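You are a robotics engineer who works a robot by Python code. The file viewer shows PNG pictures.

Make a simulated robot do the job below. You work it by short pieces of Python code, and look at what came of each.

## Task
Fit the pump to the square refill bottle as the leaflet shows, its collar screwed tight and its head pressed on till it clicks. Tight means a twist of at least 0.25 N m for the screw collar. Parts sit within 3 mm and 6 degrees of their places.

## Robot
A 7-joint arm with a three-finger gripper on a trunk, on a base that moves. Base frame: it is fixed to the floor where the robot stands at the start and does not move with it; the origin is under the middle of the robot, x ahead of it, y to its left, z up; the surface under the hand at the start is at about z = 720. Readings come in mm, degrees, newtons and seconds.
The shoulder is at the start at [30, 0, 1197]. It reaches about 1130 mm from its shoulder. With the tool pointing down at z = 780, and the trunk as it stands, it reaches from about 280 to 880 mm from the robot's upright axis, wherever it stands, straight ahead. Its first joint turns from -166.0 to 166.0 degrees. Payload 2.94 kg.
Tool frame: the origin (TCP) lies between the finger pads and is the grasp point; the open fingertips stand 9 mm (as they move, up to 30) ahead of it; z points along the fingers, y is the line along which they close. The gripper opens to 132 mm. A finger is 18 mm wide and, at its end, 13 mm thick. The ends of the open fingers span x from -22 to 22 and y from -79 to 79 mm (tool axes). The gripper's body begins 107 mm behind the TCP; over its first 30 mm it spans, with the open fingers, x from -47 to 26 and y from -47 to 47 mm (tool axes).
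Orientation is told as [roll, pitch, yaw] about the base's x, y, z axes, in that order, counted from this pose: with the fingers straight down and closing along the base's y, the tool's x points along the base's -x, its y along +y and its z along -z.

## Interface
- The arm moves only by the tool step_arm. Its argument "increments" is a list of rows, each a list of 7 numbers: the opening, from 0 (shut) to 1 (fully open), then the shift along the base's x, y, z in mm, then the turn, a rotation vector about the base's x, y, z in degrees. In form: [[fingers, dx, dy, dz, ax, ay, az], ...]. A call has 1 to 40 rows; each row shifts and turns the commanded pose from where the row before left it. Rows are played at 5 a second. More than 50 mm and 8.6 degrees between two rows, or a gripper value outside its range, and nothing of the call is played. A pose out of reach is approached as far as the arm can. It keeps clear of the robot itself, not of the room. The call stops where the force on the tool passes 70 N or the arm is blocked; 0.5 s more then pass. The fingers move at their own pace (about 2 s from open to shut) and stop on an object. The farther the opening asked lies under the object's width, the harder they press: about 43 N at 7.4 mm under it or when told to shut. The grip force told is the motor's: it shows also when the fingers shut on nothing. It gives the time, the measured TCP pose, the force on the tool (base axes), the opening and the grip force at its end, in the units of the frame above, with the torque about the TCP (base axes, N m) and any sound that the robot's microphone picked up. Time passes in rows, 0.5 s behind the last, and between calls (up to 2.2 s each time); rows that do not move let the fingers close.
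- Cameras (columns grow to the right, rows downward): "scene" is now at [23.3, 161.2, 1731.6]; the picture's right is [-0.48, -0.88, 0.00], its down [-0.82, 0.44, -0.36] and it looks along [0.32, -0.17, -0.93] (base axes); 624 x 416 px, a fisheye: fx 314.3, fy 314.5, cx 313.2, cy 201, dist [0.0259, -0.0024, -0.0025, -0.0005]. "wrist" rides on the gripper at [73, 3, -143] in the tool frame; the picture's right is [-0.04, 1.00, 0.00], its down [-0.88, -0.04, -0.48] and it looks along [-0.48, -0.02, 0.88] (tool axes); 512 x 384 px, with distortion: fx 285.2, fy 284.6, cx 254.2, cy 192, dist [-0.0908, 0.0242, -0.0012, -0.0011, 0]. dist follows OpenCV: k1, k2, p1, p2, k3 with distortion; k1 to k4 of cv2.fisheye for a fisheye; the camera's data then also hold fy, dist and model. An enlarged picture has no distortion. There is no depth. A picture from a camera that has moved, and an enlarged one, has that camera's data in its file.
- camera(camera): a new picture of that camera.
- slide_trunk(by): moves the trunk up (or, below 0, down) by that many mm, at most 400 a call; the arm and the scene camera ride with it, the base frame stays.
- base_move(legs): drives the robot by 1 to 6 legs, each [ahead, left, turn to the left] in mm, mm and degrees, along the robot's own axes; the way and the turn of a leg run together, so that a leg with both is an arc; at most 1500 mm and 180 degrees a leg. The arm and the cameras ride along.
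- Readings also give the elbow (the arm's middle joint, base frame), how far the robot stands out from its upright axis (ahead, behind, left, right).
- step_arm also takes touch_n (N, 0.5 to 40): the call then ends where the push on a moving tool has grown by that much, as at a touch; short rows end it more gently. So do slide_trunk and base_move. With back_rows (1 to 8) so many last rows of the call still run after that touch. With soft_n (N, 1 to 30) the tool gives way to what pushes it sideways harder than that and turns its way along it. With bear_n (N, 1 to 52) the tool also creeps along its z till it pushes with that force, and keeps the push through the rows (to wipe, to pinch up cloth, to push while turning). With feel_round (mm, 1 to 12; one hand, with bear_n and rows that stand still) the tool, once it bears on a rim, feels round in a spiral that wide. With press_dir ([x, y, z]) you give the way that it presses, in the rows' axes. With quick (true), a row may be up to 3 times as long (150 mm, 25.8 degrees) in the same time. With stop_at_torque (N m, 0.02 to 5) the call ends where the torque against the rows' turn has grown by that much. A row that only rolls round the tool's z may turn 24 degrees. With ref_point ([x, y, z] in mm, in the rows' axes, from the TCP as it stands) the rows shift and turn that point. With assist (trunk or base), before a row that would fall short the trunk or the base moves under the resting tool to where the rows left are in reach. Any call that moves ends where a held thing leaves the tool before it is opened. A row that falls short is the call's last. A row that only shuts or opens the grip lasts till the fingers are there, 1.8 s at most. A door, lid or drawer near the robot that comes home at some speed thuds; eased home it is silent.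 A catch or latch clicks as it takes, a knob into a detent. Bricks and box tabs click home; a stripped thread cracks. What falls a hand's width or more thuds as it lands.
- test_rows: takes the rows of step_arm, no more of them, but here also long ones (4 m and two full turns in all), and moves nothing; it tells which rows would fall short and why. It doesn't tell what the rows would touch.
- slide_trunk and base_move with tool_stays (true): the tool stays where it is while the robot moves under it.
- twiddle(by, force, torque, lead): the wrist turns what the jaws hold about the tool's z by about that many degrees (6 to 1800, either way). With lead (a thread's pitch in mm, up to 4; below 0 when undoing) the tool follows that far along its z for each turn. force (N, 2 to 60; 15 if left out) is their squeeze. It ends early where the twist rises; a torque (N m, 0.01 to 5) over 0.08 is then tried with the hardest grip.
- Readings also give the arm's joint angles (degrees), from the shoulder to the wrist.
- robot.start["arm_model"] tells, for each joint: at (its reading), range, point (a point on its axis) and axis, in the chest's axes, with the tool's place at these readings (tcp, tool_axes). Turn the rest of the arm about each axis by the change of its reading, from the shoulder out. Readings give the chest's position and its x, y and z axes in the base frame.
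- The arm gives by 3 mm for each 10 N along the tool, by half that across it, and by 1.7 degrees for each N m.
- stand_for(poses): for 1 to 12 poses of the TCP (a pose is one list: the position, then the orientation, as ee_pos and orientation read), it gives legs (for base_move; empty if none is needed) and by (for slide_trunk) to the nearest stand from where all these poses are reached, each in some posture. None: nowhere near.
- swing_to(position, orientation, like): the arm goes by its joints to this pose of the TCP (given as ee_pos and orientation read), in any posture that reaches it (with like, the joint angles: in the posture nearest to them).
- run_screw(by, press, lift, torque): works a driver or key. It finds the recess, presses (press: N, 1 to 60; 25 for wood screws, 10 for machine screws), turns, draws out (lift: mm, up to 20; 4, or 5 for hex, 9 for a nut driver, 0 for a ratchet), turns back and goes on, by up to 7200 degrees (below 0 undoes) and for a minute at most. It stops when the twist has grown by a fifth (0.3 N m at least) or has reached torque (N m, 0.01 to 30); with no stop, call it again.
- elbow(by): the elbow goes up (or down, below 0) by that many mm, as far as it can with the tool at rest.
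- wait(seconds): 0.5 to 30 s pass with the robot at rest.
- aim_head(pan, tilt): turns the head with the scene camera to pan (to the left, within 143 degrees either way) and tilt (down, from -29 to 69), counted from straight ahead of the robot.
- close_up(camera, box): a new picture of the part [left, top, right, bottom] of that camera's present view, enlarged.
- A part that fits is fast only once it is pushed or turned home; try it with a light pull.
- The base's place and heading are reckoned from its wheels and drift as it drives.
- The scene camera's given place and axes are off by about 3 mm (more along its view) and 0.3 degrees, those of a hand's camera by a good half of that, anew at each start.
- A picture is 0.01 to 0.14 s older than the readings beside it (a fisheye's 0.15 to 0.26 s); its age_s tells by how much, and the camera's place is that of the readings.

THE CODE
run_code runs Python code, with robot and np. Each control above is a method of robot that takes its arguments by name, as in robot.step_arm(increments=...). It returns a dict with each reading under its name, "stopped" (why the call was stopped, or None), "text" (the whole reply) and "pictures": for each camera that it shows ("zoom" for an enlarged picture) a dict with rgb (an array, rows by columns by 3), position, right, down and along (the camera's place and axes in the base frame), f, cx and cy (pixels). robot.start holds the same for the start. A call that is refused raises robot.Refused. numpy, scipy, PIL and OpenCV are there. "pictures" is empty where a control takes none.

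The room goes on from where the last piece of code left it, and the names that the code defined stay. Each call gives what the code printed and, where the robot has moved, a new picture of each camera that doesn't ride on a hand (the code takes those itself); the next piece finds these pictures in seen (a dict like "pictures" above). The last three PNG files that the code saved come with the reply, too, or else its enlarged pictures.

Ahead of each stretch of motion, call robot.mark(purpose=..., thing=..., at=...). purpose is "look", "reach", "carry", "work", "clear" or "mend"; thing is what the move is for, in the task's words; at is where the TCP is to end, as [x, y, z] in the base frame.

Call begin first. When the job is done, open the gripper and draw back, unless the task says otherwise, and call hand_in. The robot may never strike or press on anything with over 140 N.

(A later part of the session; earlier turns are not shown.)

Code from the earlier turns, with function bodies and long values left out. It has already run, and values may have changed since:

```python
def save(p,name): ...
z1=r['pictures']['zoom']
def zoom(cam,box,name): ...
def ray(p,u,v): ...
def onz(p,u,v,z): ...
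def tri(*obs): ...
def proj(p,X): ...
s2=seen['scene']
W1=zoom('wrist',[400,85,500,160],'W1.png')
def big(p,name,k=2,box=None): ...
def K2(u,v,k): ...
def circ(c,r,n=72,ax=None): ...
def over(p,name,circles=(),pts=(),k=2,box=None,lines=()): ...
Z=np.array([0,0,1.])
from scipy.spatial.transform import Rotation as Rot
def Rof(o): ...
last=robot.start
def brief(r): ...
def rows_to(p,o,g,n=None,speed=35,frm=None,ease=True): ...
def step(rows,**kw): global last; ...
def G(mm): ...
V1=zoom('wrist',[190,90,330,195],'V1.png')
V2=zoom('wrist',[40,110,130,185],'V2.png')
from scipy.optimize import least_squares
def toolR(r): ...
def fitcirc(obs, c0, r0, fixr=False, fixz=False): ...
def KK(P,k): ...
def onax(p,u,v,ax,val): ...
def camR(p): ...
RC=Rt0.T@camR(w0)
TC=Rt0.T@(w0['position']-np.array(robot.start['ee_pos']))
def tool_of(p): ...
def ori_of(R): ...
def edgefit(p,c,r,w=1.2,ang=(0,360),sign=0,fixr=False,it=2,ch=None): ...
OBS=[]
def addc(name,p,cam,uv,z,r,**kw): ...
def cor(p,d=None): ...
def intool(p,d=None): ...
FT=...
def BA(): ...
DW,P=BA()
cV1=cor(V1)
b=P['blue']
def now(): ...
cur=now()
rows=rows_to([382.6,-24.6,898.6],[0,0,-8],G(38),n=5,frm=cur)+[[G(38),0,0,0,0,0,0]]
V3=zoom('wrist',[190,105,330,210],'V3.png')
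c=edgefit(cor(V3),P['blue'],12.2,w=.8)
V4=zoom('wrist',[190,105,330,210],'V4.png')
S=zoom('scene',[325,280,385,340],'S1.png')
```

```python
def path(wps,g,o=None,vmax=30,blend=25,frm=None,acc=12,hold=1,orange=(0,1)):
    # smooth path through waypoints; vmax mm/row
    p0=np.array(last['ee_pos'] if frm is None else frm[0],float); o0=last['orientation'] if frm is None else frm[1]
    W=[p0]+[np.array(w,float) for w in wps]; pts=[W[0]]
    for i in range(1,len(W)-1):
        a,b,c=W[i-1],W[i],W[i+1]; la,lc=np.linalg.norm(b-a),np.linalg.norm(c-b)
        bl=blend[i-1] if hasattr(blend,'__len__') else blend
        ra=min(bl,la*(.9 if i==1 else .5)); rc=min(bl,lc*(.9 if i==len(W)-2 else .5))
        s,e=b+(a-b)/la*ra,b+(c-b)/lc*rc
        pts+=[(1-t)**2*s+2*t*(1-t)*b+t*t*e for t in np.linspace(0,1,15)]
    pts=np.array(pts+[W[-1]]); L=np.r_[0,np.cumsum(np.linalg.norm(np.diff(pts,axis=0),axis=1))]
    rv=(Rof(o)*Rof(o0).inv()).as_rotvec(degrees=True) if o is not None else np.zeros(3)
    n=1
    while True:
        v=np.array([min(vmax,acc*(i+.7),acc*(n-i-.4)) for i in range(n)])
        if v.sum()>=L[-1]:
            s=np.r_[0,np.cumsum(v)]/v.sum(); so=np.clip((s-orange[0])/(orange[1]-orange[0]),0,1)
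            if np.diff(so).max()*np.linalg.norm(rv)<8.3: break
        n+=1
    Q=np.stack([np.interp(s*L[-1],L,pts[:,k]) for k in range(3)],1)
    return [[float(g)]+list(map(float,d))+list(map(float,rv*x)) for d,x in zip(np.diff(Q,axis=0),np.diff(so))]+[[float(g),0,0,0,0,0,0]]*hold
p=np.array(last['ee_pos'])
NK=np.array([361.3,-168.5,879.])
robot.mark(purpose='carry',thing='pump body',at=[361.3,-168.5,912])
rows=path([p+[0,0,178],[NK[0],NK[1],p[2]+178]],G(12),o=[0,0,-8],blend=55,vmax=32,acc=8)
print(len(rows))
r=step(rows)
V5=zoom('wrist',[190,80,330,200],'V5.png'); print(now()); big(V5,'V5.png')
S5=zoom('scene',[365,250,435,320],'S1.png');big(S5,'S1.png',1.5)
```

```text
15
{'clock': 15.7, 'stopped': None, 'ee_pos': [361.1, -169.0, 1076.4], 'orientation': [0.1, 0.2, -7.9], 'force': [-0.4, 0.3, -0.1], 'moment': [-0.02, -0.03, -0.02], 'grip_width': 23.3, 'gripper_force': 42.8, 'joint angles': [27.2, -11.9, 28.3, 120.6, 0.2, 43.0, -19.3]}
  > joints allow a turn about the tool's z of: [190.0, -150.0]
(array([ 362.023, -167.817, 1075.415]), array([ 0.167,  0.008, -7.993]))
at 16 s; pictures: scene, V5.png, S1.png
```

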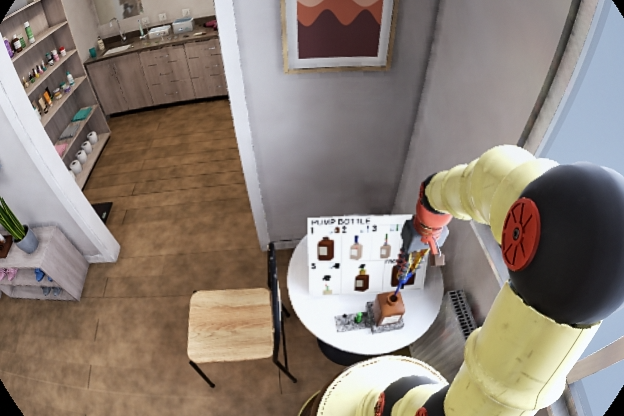

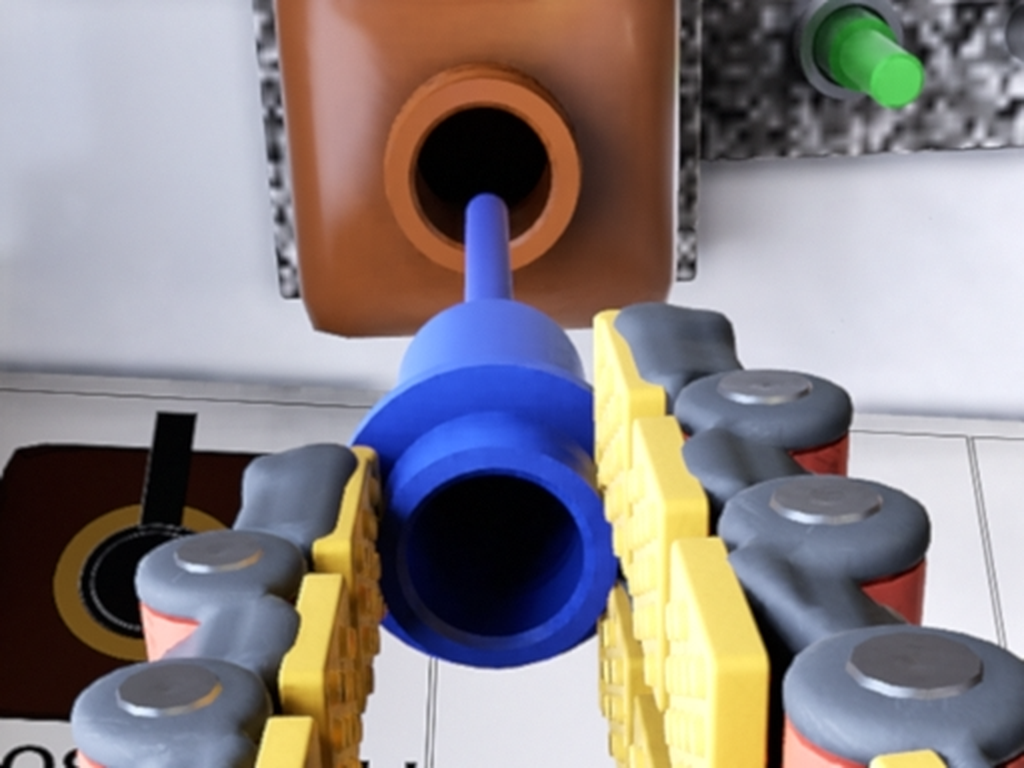

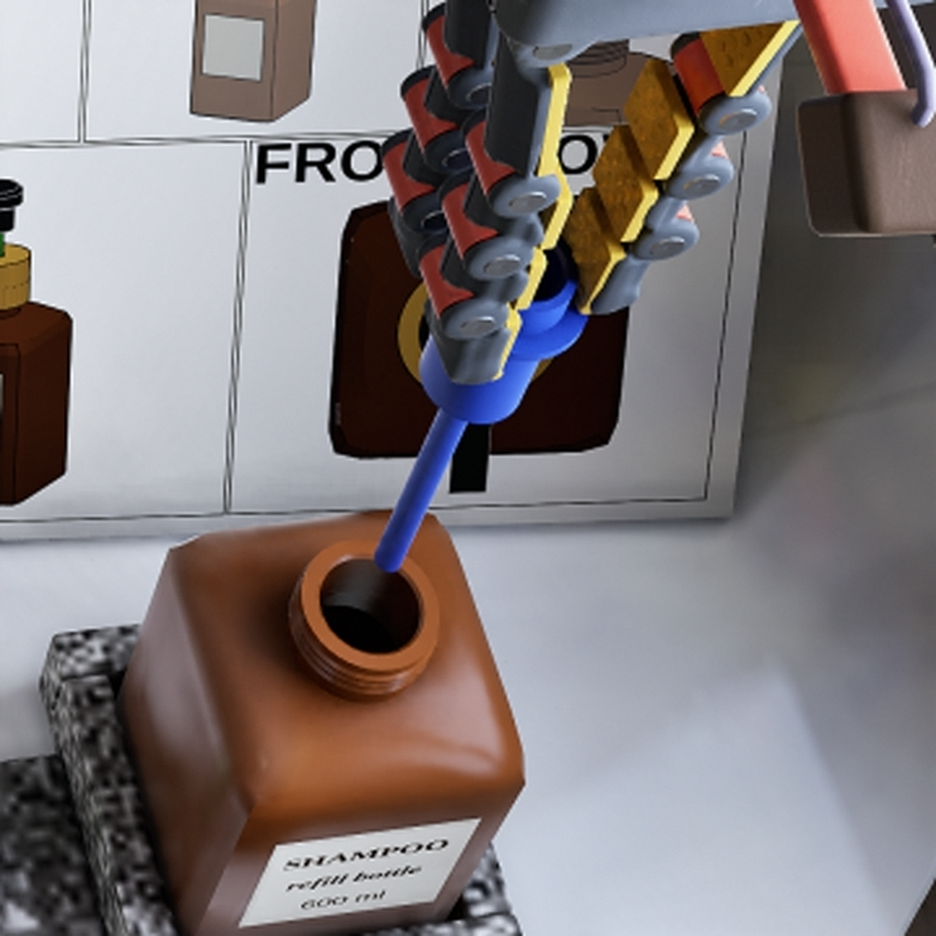

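```python
addc('neck',V5,'w',K2(483,175,2),879,17.7,w=.8)
addc('green',V5,'w',K2(897,81,2),794,5.8,w=.6)
import inspect
def BA(ps=.7,pa=.08):
    names=sorted({o[0] for o in OBS if o[2]=='w'})
    poses=sorted({tuple(o[1]['position']) for o in OBS if o[2]=='w'})
    x0=np.r_[np.zeros(6),29.5,np.concatenate([tri(*[(o[1],*o[3]) for o in OBS if o[0]==n])[0] for n in names]),np.zeros(6*len(poses))]
    def f(x):
        d=x[:6]; res=list(d[:3]/np.array([1.5,1.5,2]))+list(d[3:]/.17)+[(x[6]-29.5)/.7]
        pe=x[7+3*len(names):].reshape(-1,6); res+=list((pe/np.array([ps]*3+[pa]*3)).ravel())
        for n,p,cam,q in OBS:
            if cam!='w': continue
            i=names.index(n); X=x[7+3*i:10+3*i]
            res+=list((proj(cor(p,d+pe[poses.index(tuple(p['position']))]),X)[0]-q)/p['f']/.0006)
        for p,q,xx,yy in FT: res+=list((proj(intool(p,d),[xx,yy,x[6]])[0]-q)/p['f']/.002)
        return res
    s=least_squares(f,x0); cov=np.linalg.inv(s.jac.T@s.jac); sd=np.sqrt(np.diag(cov))
    print('d',s.x[:7],'cost',s.cost)
    P={n:s.x[7+3*i:10+3*i] for i,n in enumerate(names)}
    for i,n in enumerate(names): print(n,P[n],sd[7+3*i:10+3*i])
    return s.x[:6],P
DW,P=BA()
T5=intool(V5)
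top=edgefit(T5,onz(T5,*K2(498,555,2),21.5),12.2,w=.8);print('top',top)
fl=edgefit(T5,top[0]+9.3*Z,17.25,w=1,ang=(-60,30),fixr=True);print('flange',fl)
for L in (46,48,50,52,54): print(L,edgefit(T5,top[0]+L*Z,12.2,w=1.5,ang=(-60,60),fixr=True))
tp_=edgefit(T5,onz(T5,*K2(486,214,2),171.5),3.7,w=1,ang=(-90,90));print('tip',tp_)
print('neck in this view',edgefit(cor(V5),P['neck'],17.7,w=1.2),tool_of(V5)[0])
over(T5,'V5.png',[top[:2],fl[:2],tp_[:2],(top[0]+50*Z,12.2)])
```

```text
neck w [ 358.485 -165.375  879.   ] 17.8 0.07 78
green w [371.444 -72.046 794.   ] 6.0 0.12 69
d [-1.319  2.417  1.401 -0.117 -0.021  0.052 29.598] cost 4.241750494247253
blue [382.32  -23.783 876.073] [0.847 0.523 1.892]
green [374.917 -74.093 793.068] [0.816 0.674 1.935]
neck [ 361.674 -167.523  878.68 ] [0.685 0.692 1.415]
top (array([-0.616,  0.515, 21.5  ]), np.float64(12.104037428106926), 0.05803870784140486, 75)
flange (array([-0.629,  0.567, 30.8  ]), 17.25, 0.03269263473188033, 23)
46 (array([ 1.058,  0.444, 67.5  ]), 12.2, 0.06707655691442227, 29)
48 (array([ 0.517,  0.426, 69.5  ]), 12.2, 0.05367758131242795, 28)
50 (array([-0.022,  0.423, 71.5  ]), 12.2, 0.05393124912274061, 29)
52 (array([-0.549,  0.409, 73.5  ]), 12.2, 0.044002908838630894, 28)
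54 (array([-1.076,  0.389, 75.5  ]), 12.2, 0.02392327843879194, 29)
tip (array([ -0.514,   0.332, 171.5  ]), np.float64(3.6612199183371827), 0.03631823366066378, 45)
neck in this view (array([ 361.717, -167.355,  878.68 ]), np.float64(17.83244135719184), 0.08398226261344632, 82) [ 362.023 -167.817 1075.415]
at 16 s; pictures: V5.png
```

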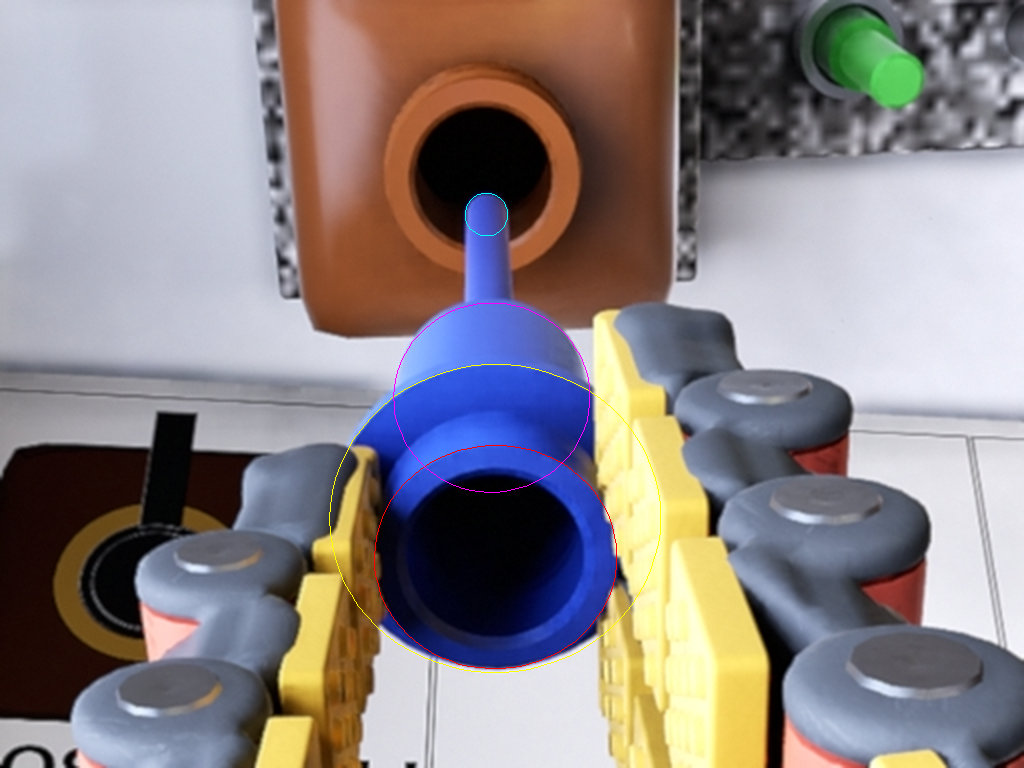

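```python
cur=now()
rows=path([[361.1,-167.9,959]],G(12),frm=cur,vmax=24,acc=7)
r=step(rows)
V6=zoom('wrist',[200,105,320,195],'V6.png'); print(now())
T6=intool(V6)
t,R=tool_of(V6); nk=R.T@(P['neck']-t); print(nk)
e=edgefit(T6,nk,17.8,w=1.5,ang=(-70,70),fixr=True);print(e)
over(T6,'V6.png',[e[:2],(top[0]+52*Z,12.2)])
```

```text
{'clock': 17.6, 'stopped': None, 'ee_pos': [358.8, -166.6, 960.6], 'orientation': [0.1, 0.2, -7.9], 'force': [-0.5, 0.0, 0.1], 'moment': [0.0, 0.0, 0.03], 'grip_width': 23.3, 'gripper_force': 42.9, 'joint angles': [27.2, -3.3, 37.5, 119.6, 0.3, 26.2, -19.4]}
  > joints allow a turn about the tool's z of: [190.0, -150.0]
(array([ 360.318, -167.98 ,  960.368]), array([ 0.146,  0.045, -8.012]))
[-1.343  0.433 81.687]
(array([-1.563, -0.196, 81.687]), 17.8, 0.03612758120245374, 31)
at 18 s; pictures: scene, V6.png
```

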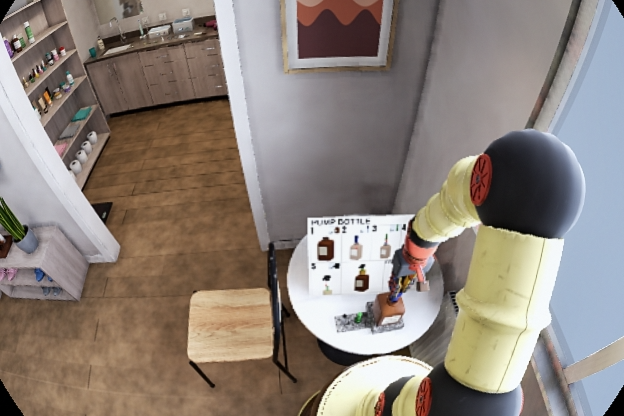

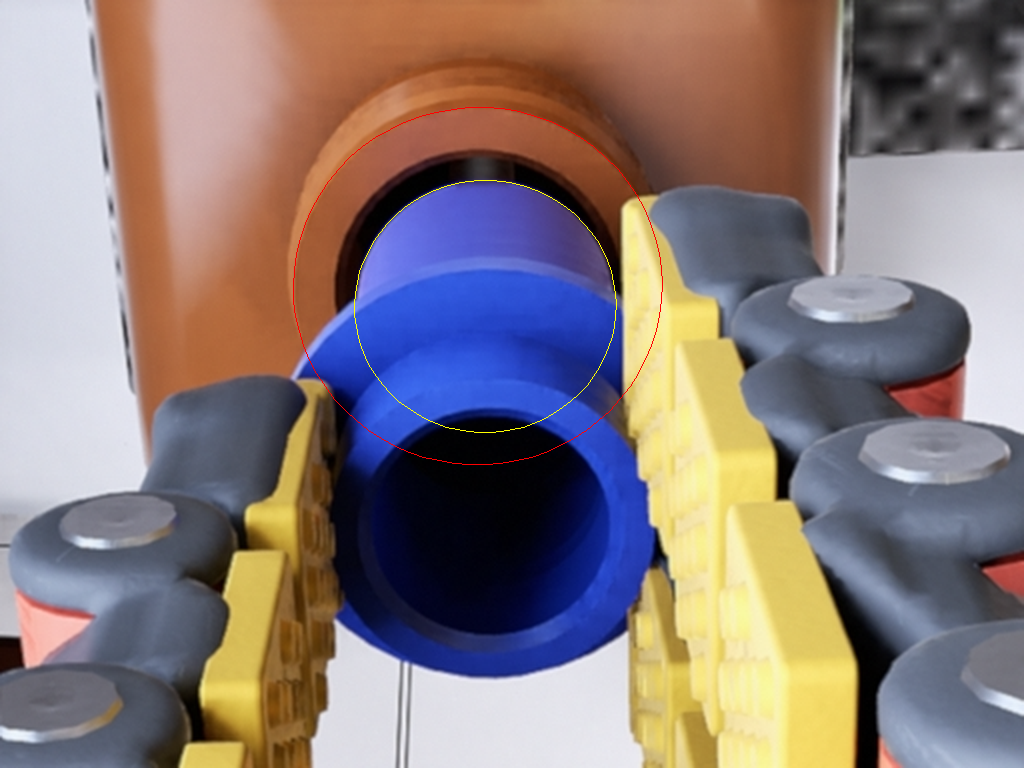

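```python
d=R@np.array([-.96,-.62,0])
g=G(12)
rows=[[g,d[0],d[1],-3,0,0,0]]+[[g,0,0,-4,0,0,0]]*2+[[g,0,0,-5,0,0,0]]*6+[[g,0,0,-3,0,0,0]]+[[g,0,0,-1.5,0,0,0]]*6
r=step(rows,touch_n=5)
V7=zoom('wrist',[200,105,320,195],'V7.png'); print(now());big(V7,'V7.png')
S=zoom('scene',[370,270,422,322],'S1.png')
```

```text
{'clock': 20.8, 'stopped': "stopped in row 13: the force on the tool changed by as much as was asked; the commanded pose now lies on the row's line, as far along as the tool got", 'ee_pos': [360.7, -169.8, 913.5], 'orientation': [0.1, 0.1, -7.9], 'force': [-0.3, 0.7, 1.7], 'moment': [-0.04, -0.01, 0.01], 'grip_width': 23.3, 'gripper_force': 42.9, 'joint angles': [27.3, 1.5, 41.2, 117.4, 0.4, 19.9, -19.7]}
  > joints allow a turn about the tool's z of: [190.0, -150.0]
  > stopped in row 13: the force on the tool changed by as much as was asked; the commanded pose now lies on the row's line, as far along as the tool got
(array([ 361.879, -170.421,  914.394]), array([ 0.182, -0.055, -8.009]))
at 21 s; pictures: scene, V7.png, S1.png
```

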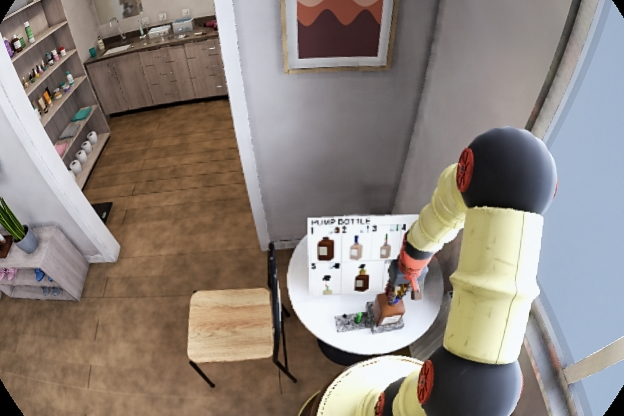

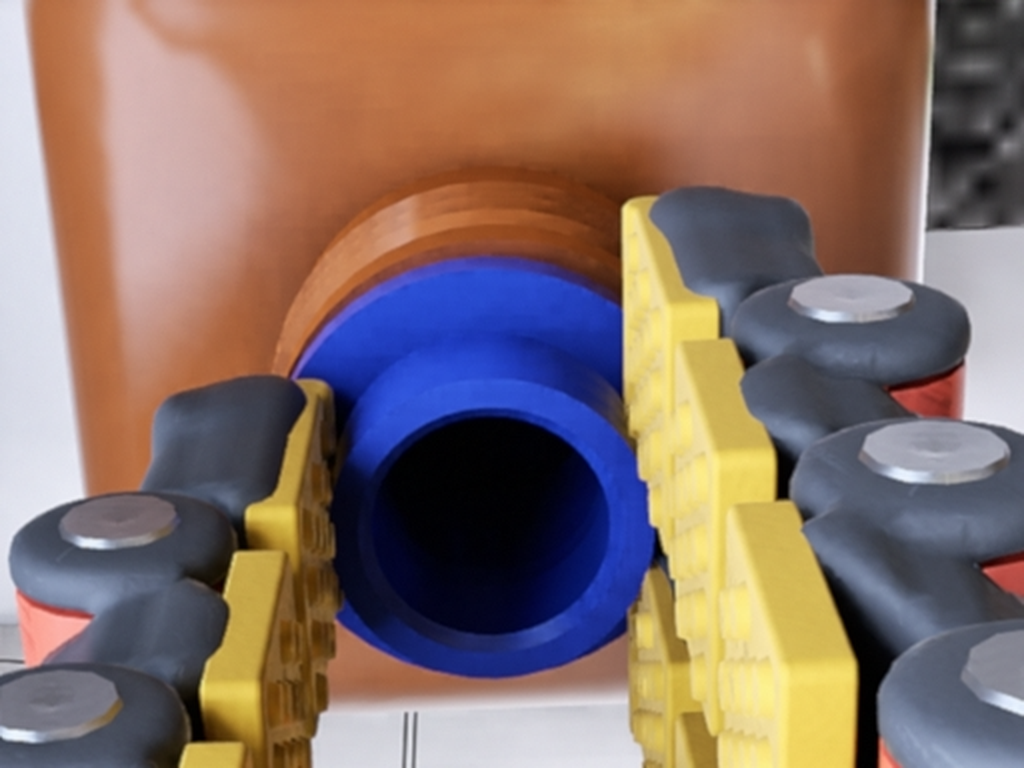

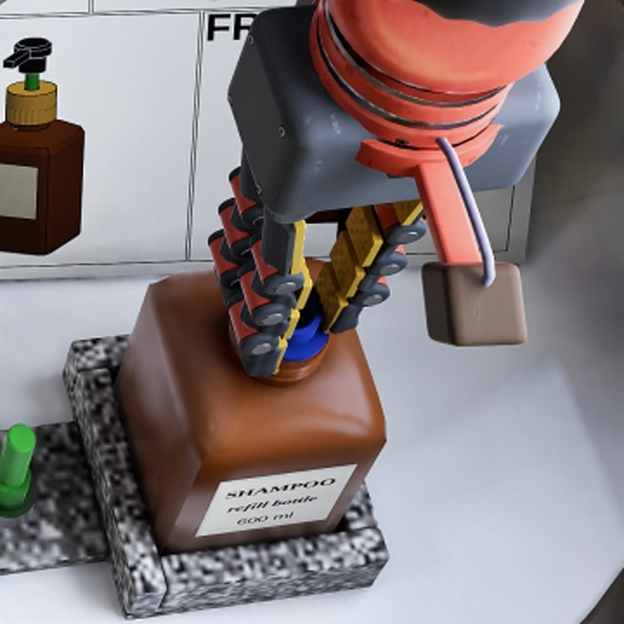

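```python
p=np.array(last['ee_pos'])
robot.mark(purpose='clear',thing='pump body',at=[361,-169,945])
r=step([[G(31),0,0,0,0,0,0]])
cur=now();print(cur)
robot.mark(purpose='reach',thing='pump stem',at=[374.4,-74.6,803])
rows=path([cur[0]+[0,0,34],[374.4,-74.6,948],[374.4,-74.6,836]],G(31),o=[0,0,-8],frm=cur,vmax=26,acc=8,blend=[20,28])
r=step(rows)
V8=zoom('wrist',[200,105,320,195],'V8.png'); print(now());big(V8,'V8.png')
w=robot.camera(camera='wrist')['pictures']['wrist'];big(w,'w.png',2)
```

```text
{'clock': 21.6, 'stopped': None, 'ee_pos': [359.8, -168.5, 914.5], 'orientation': [0.1, 0.2, -7.9], 'force': [-0.5, -0.3, 1.0], 'moment': [0.01, 0.02, 0.0], 'grip_width': 30.8, 'gripper_force': 0.1, 'joint angles': [27.3, 1.4, 41.2, 117.5, 0.3, 19.9, -19.6]}
  > mean force: [0.29, 0.35, 1.53]
  > joints allow a turn about the tool's z of: [190.0, -150.0]
(array([ 359.986, -168.627,  914.957]), array([ 0.082, -0.022, -7.906]))
{'clock': 24.5, 'stopped': None, 'ee_pos': [373.2, -73.3, 834.9], 'orientation': [0.1, 0.2, -7.9], 'force': [-0.2, -0.1, 0.1], 'moment': [-0.01, -0.02, -0.01], 'grip_width': 31.1, 'gripper_force': 0.0, 'joint angles': [12.2, 8.4, 48.1, 114.4, 0.7, 9.0, -4.9]}
  > joints allow a turn about the tool's z of: [170.0, -170.0]
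(array([375.106, -72.822, 835.397]), array([ 0.203,  0.02 , -7.991]))
at 24 s; pictures: scene, V8.png, w.png
```

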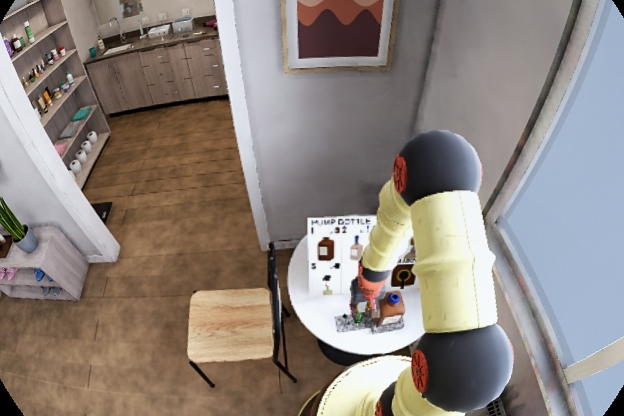

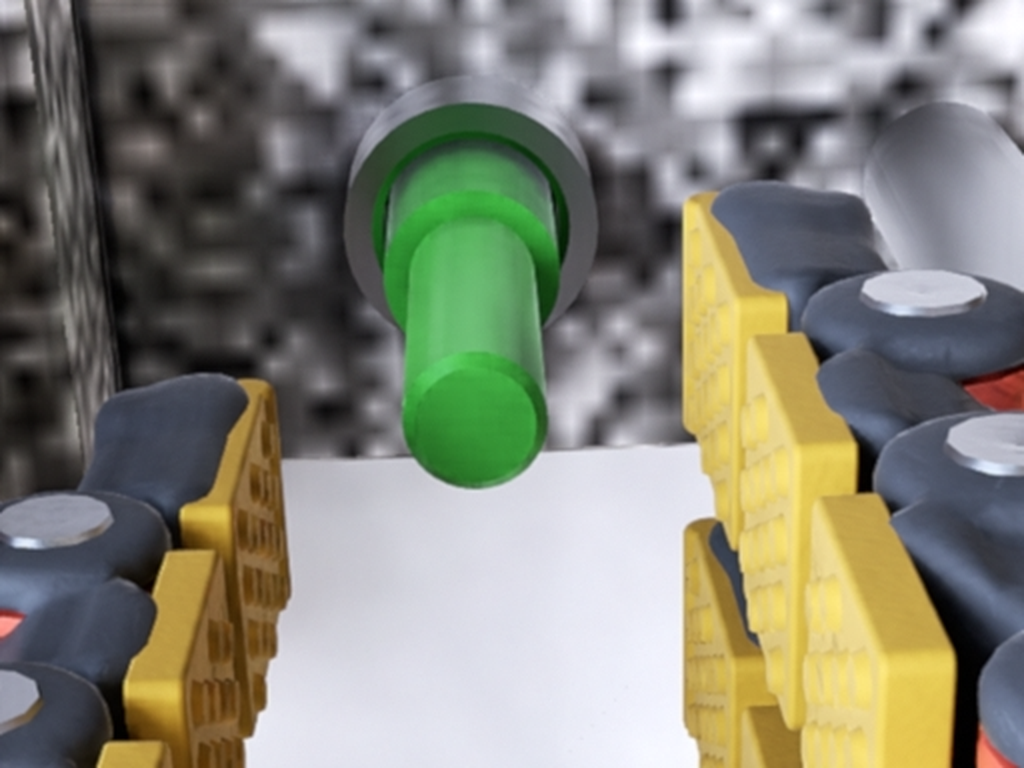

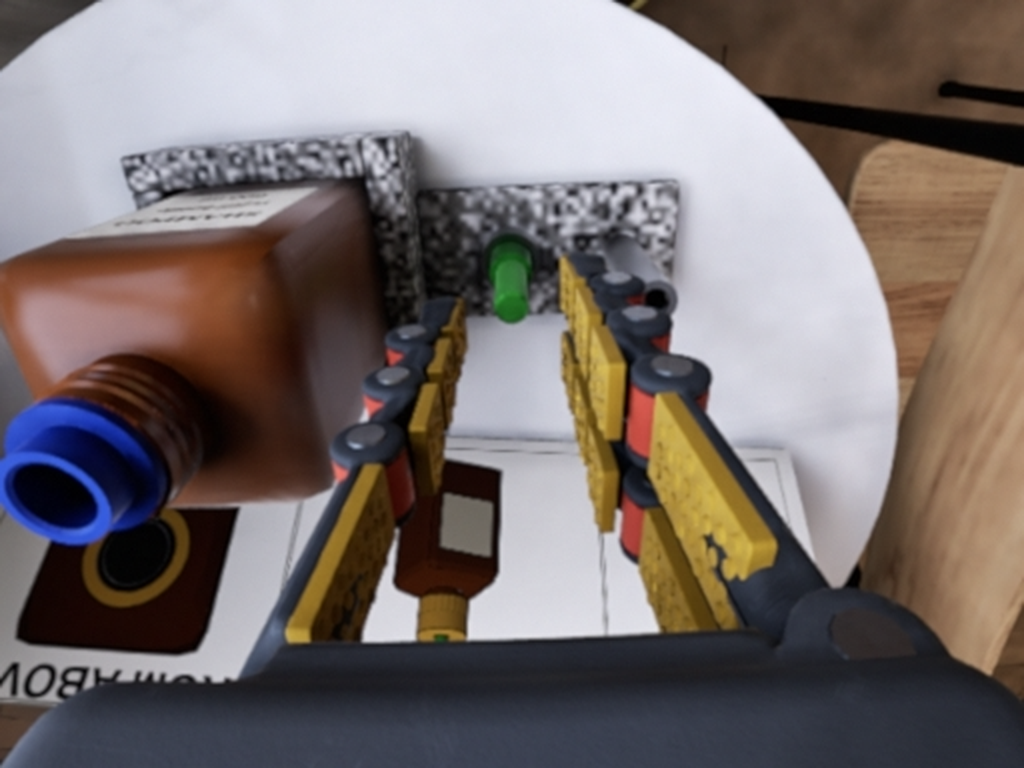

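```python
V9=zoom('wrist',[0,170,130,285],'V9.png');big(V9,'V9.png')
T8=intool(V8); t,R=tool_of(V8); gk=R.T@(P['green']-t);print(gk)
e1=edgefit(T8,onz(T8,*K2(476,427,2),gk[2]),5.1,w=.5);print(e1)
e2=edgefit(T8,e1[0]+Z,6,w=.5,ang=(-100,100));print(e2)
for L in (34,38,40,42,44):
    e3=edgefit(T8,onz(T8,*K2(471,276,2),gk[2]+L),8.3,w=.8,ang=(-110,110));print(L,e3)
over(T8,'V8.png',[e1[:2],e2[:2],e3[:2]])
```

```text
[-0.004 -1.435 42.324]
(array([-0.437, -0.566, 42.324]), np.float64(5.252104682491762), 0.042024891984261625, 70)
(array([-0.086, -0.567, 43.324]), np.float64(5.996392251908986), 0.03093472449737167, 48)
34 (array([ 1.675, -0.672, 76.324]), np.float64(8.29749550827346), 0.031118847156466956, 51)
38 (array([ 0.418, -0.72 , 80.324]), np.float64(8.44424683380552), 0.028487645286901397, 50)
40 (array([-0.221, -0.739, 82.324]), np.float64(8.527887298440982), 0.03531566271016118, 51)
42 (array([-0.848, -0.759, 84.324]), np.float64(8.60163026035054), 0.03826871737129878, 51)
44 (array([-1.479, -0.783, 86.324]), np.float64(8.677172590322545), 0.03681857584568249, 51)
at 24 s; pictures: V9.png, V8.png
```

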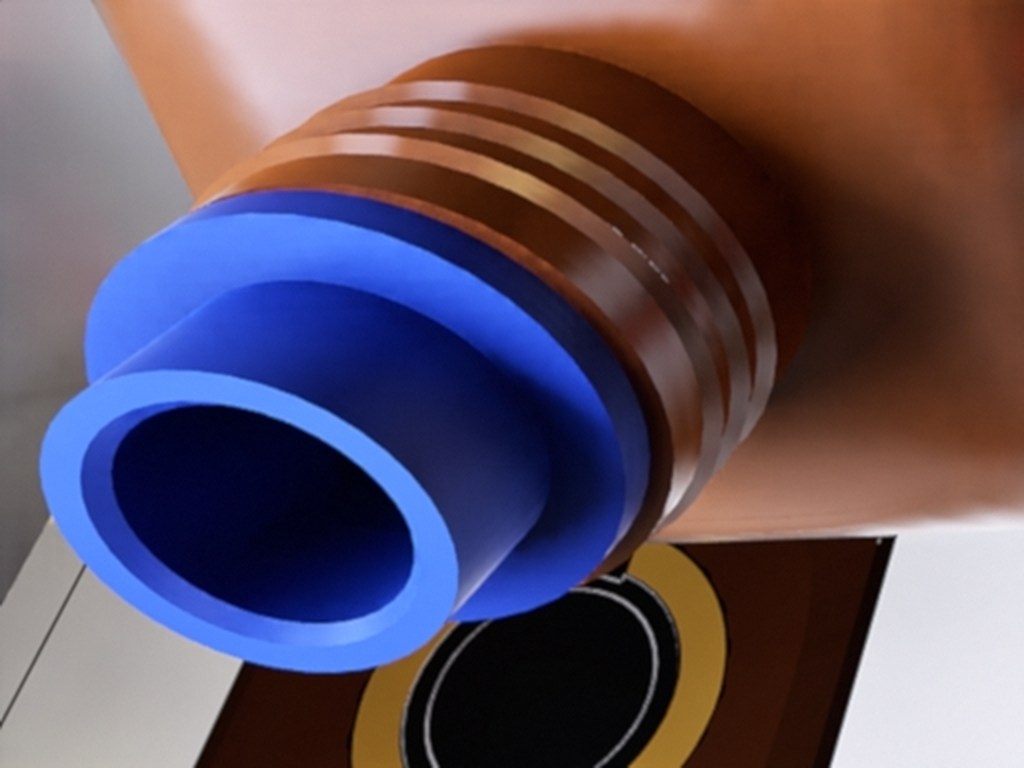

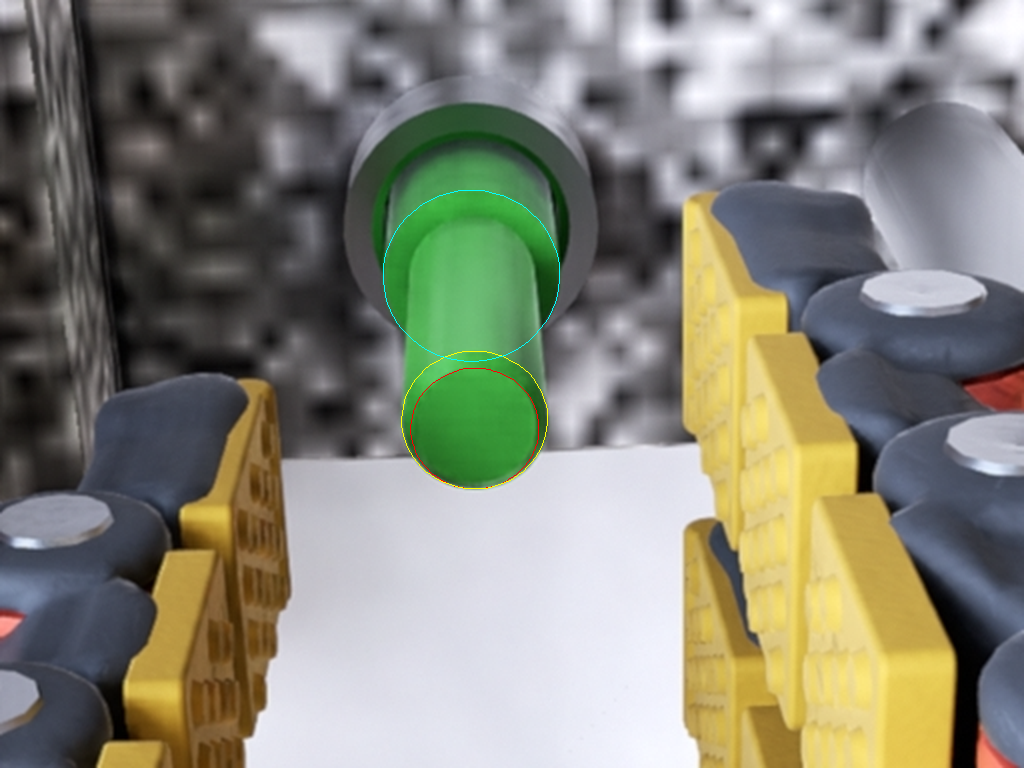

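```python
cur=now(); d=R@np.array([-.4,-1.3,0])
rows=path([cur[0]+[d[0],d[1],-32]],G(24),frm=cur,vmax=14,acc=7)+[[0,0,0,0,0,0,0]]*2
r=step(rows)
V10=zoom('wrist',[200,105,320,195],'V10.png'); print(now());big(V10,'V10.png')
b2=edgefit(cor(V9),onz(cor(V9),*K2(250,520,2),892.3),12.2,w=1);print(b2)
b3=edgefit(cor(V9),onz(cor(V9),*K2(250,520,2),893.3),12.2,w=1);print(b3)
```

```text
{'clock': 27.2, 'stopped': None, 'ee_pos': [373.2, -76.8, 803.7], 'orientation': [-0.1, 0.5, -8.0], 'force': [-0.6, 0.6, -0.1], 'moment': [0.05, 0.06, 0.01], 'grip_width': 10.0, 'gripper_force': 43.0, 'joint angles': [12.6, 12.7, 50.3, 111.3, 0.6, 6.0, -5.1]}
  > mean force: [-0.29, 0.17, 0.05]
  > joints allow a turn about the tool's z of: [340.0, -330.0]
(array([373.674, -75.831, 804.539]), array([ 0.069,  0.306, -7.895]))
(array([ 360.522, -166.605,  892.3  ]), np.float64(12.065379036094518), 0.023566991689749628, 85)
(array([ 359.878, -165.385,  893.3  ]), np.float64(11.924952799439458), 0.023669417972531193, 85)
at 27 s; pictures: scene, V10.png
```

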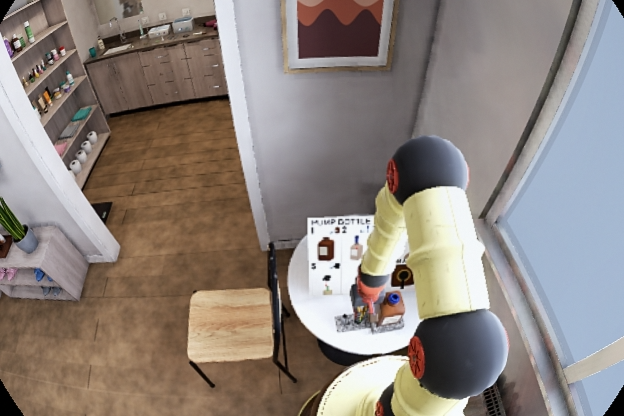

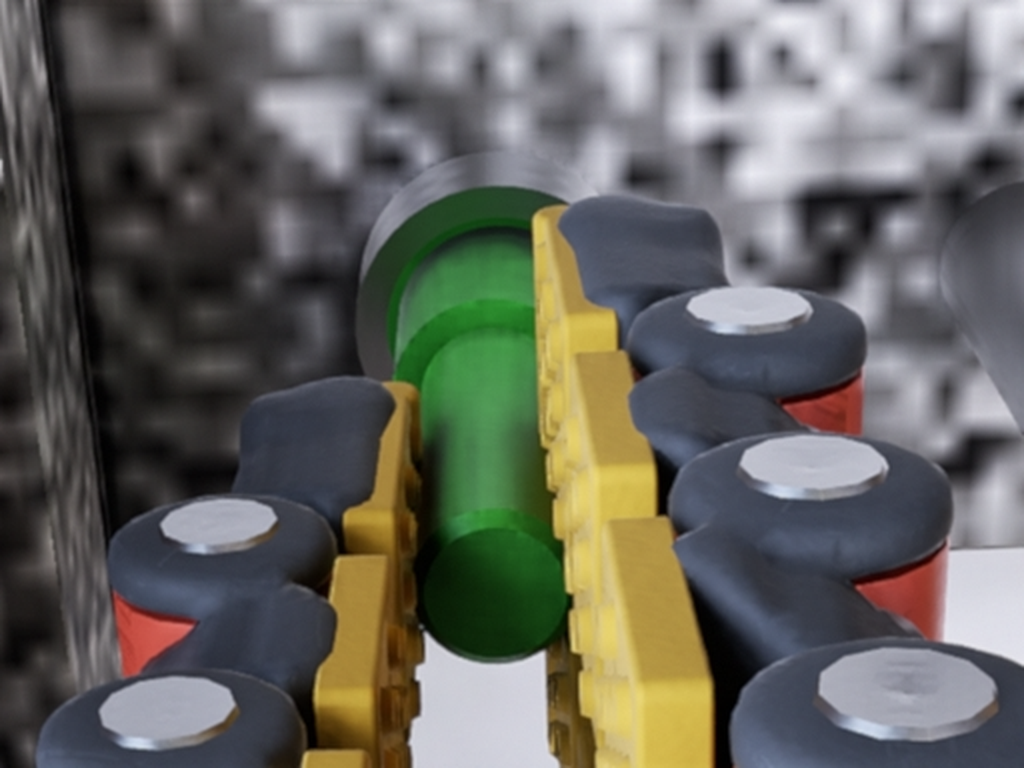

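```python
cur=now()
robot.mark(purpose='carry',thing='pump stem',at=[361,-169,942])
rows=path([[cur[0][0],cur[0][1],1000],[361,-169,1000],[361,-169,982]],0,o=[0,0,-8],frm=cur,vmax=30,acc=8,blend=[55,20])
r=step(rows)
V11=zoom('wrist',[210,100,310,185],'V11.png'); print(now());big(V11,'V11.png')
S11=zoom('scene',[372,265,424,317],'S1.png');big(S11,'S1.png',1.5)
```

```text
{'clock': 30.0, 'stopped': None, 'ee_pos': [362.0, -168.0, 980.0], 'orientation': [0.0, 0.0, -8.0], 'force': [-0.5, 0.9, -0.2], 'moment': [0.01, 0.05, -0.03], 'grip_width': 10.0, 'gripper_force': 42.7, 'joint angles': [27.1, -5.1, 35.9, 119.9, -0.1, 29.1, -19.1]}
  > joints allow a turn about the tool's z of: [190.0, -150.0]
(array([ 361.196, -169.496,  982.757]), array([-0.074, -0.093, -7.955]))
at 30 s; pictures: scene, V11.png, S1.png
```

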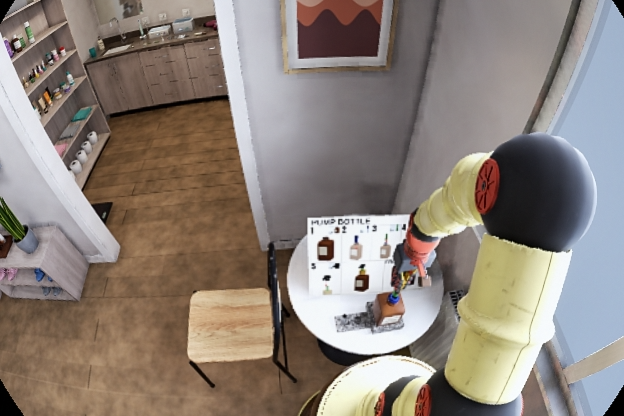

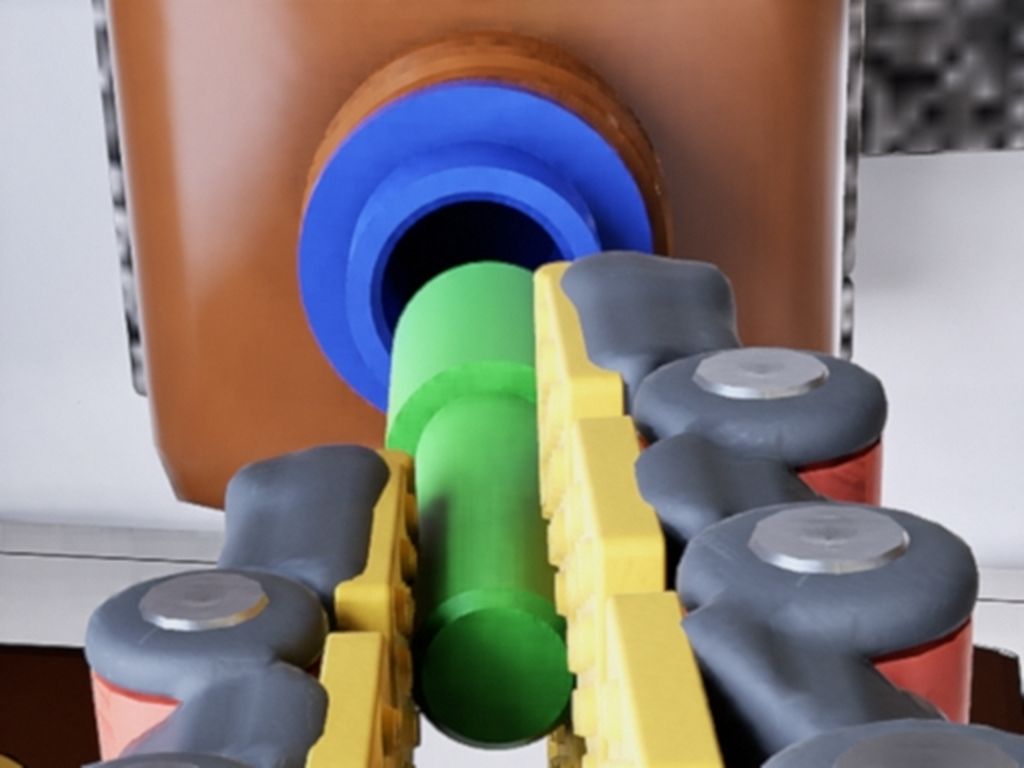

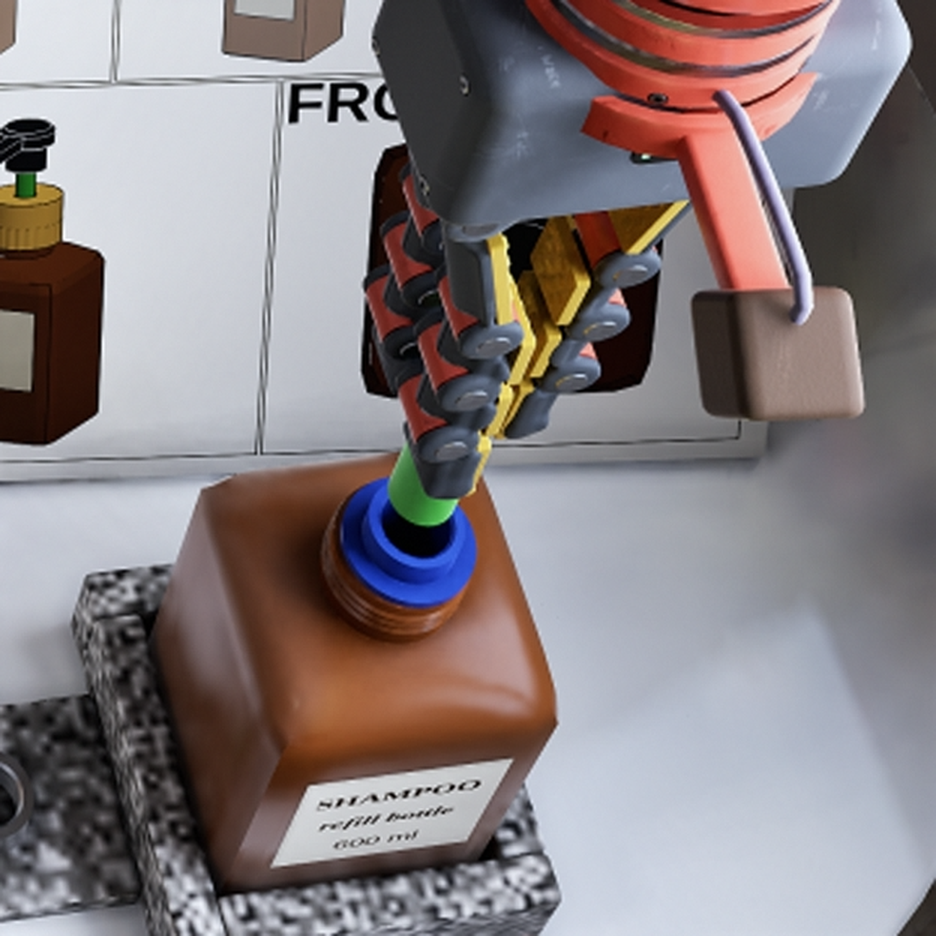

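```python
T=intool(V11); t,R=tool_of(V11)
g1=edgefit(T,onz(T,*K2(494,676,2),11.2),5.25,w=.4);print('top',g1)
g2=edgefit(T,g1[0]+40.5*Z,8.53,w=.8,ang=(-80,25),fixr=True);print('shoulder',g2)
for L in (66,68,70):
    g3=edgefit(T,g1[0]+L*Z,8.53,w=1,ang=(-70,25),fixr=True);print('bottom',L,g3)
for z in (89,90,91):
    b1=edgefit(T,onz(T,*K2(474,288,2),z),12.2,w=.8,ang=(-130,70));print('blue',b1)
b4=edgefit(T,b1[0]+Z,8.9,w=.5,ang=(-100,60));print(b4)
over(T,'V11.png',[g1[:2],g2[:2],g3[:2],b1[:2]])
```

```text
top (array([-1.388,  0.827, 11.2  ]), np.float64(5.286615525347678), 0.04668687139103023, 70)
shoulder (array([-0.906,  0.837, 51.7  ]), 8.53, 0.029348477402662887, 26)
bottom 66 (array([-0.222,  0.816, 77.2  ]), 8.53, 0.016128617062181938, 24)
bottom 68 (array([-0.772,  0.774, 79.2  ]), 8.53, 0.02031700084376009, 24)
bottom 70 (array([-1.338,  0.745, 81.2  ]), 8.53, 0.02262544526664101, 24)
blue (array([ 1.625, -0.071, 89.   ]), np.float64(12.192036156749875), 0.030246362163323326, 47)
blue (array([ 1.325, -0.078, 90.   ]), np.float64(12.24136819874009), 0.027256541941412138, 47)
blue (array([ 1.02, -0.09, 91.  ]), np.float64(12.303434469009845), 0.03804231625701249, 47)
(array([ 1.013, -0.099, 92.   ]), np.float64(8.935104745422603), 0.01599356506825078, 40)
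at 30 s; pictures: V11.png
```

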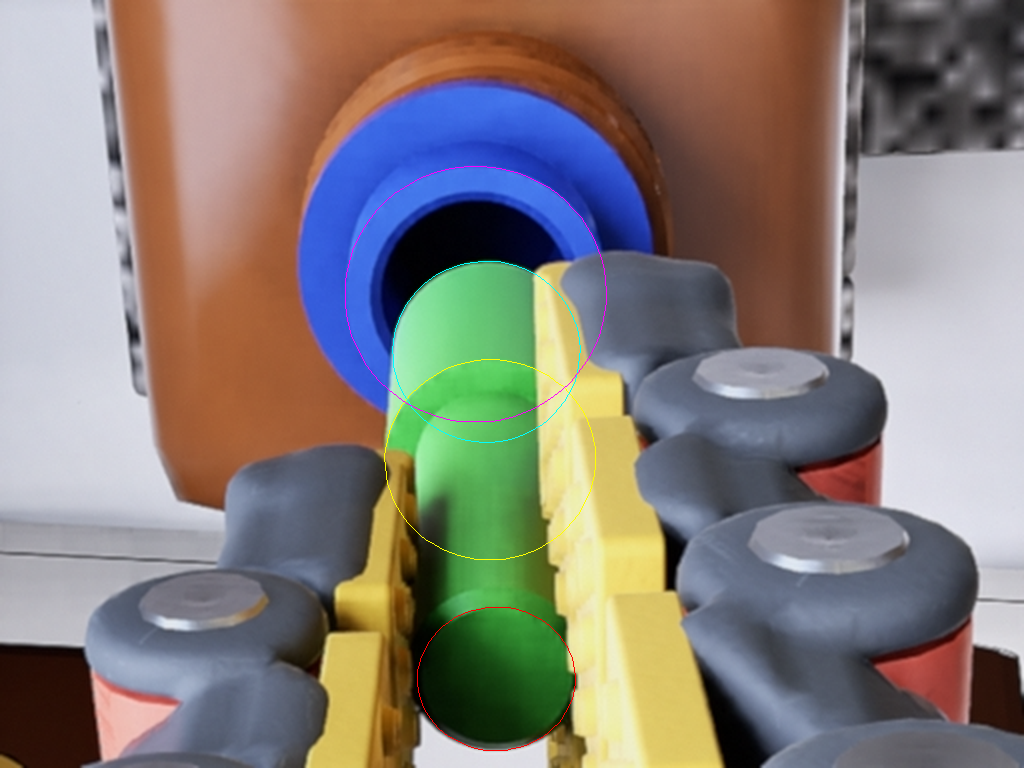

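```python
d=R@np.array([2.0,-.7,0])
rows=[[0,d[0],d[1],-3,0,0,0]]+[[0,0,0,-3,0,0,0]]*4+[[0,0,0,-4.5,0,0,0]]*4+[[0,0,0,-2,0,0,0]]*8
r=step(rows,touch_n=4)
V12=zoom('wrist',[200,105,320,195],'V12.png'); print(now());big(V12,'V12.png')
```

```text
{'clock': 33.5, 'stopped': "stopped in row 15: the force on the tool changed by as much as was asked; the commanded pose now lies on the row's line, as far along as the tool got", 'ee_pos': [360.4, -169.3, 940.2], 'orientation': [0.0, 0.0, -8.0], 'force': [-0.5, -0.5, 2.0], 'moment': [-0.01, 0.03, -0.01], 'grip_width': 10.0, 'gripper_force': 43.2, 'joint angles': [27.2, -1.4, 39.3, 118.6, -0.1, 23.3, -19.1]}
  > joints allow a turn about the tool's z of: [190.0, -150.0]
  > stopped in row 15: the force on the tool changed by as much as was asked; the commanded pose now lies on the row's line, as far along as the tool got
(array([ 361.773, -168.511,  940.327]), array([-0.025, -0.072, -7.908]))
at 34 s; pictures: scene, V12.png
```

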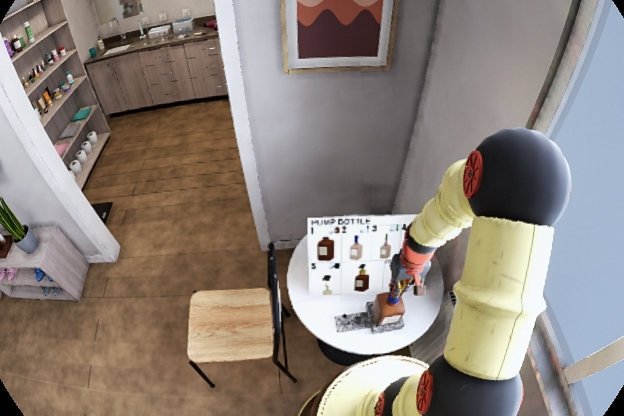

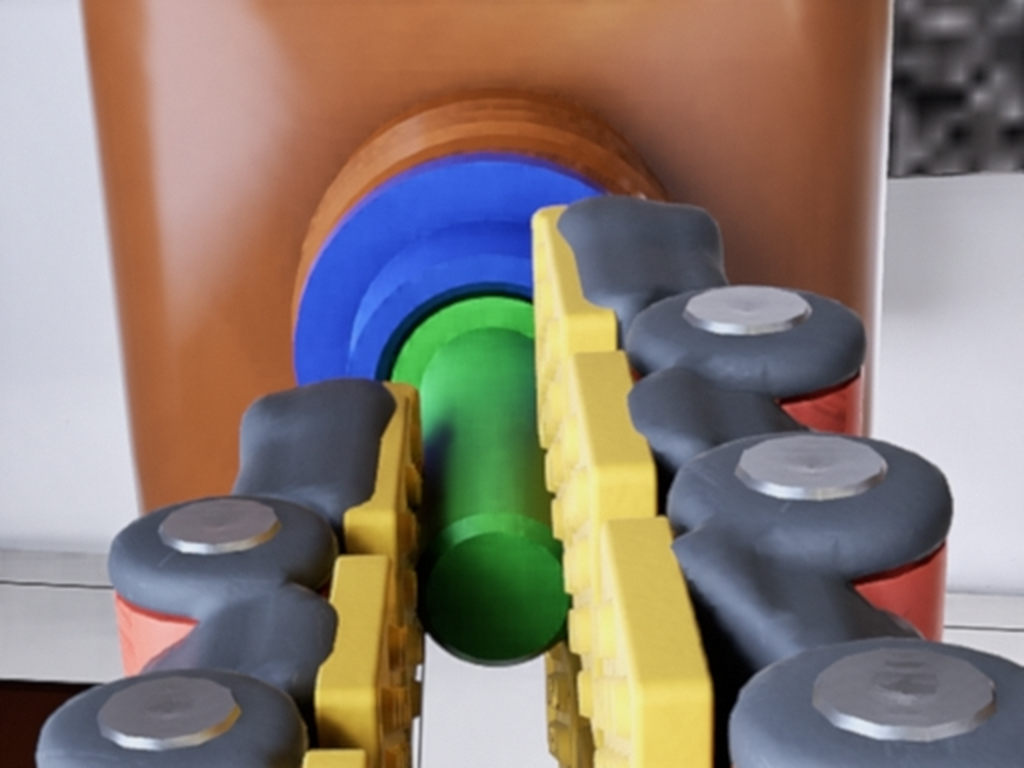

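```python
Q=zoom('scene',[250,170,460,380],'Q.png');big(Q,'Q.png',2)
print(onz(s2,266,250,0),onz(s2,290,248,0))
for nm,(a,b) in {'TL':((z1,41,225),(s2,307,217)),'TR':((z1,560,113),(s2,433,214))}.items(): print(nm,onz(*a,980),onz(*b,980))
```

```text
[1224.923  178.164   -0.   ] [1200.646   19.097    0.   ]
TL [652.777  28.367 980.   ] [659.425  24.411 980.   ]
TR [ 556.13  -378.634  980.   ] [ 559.69  -383.324  980.   ]
at 34 s; pictures: Q.png
```

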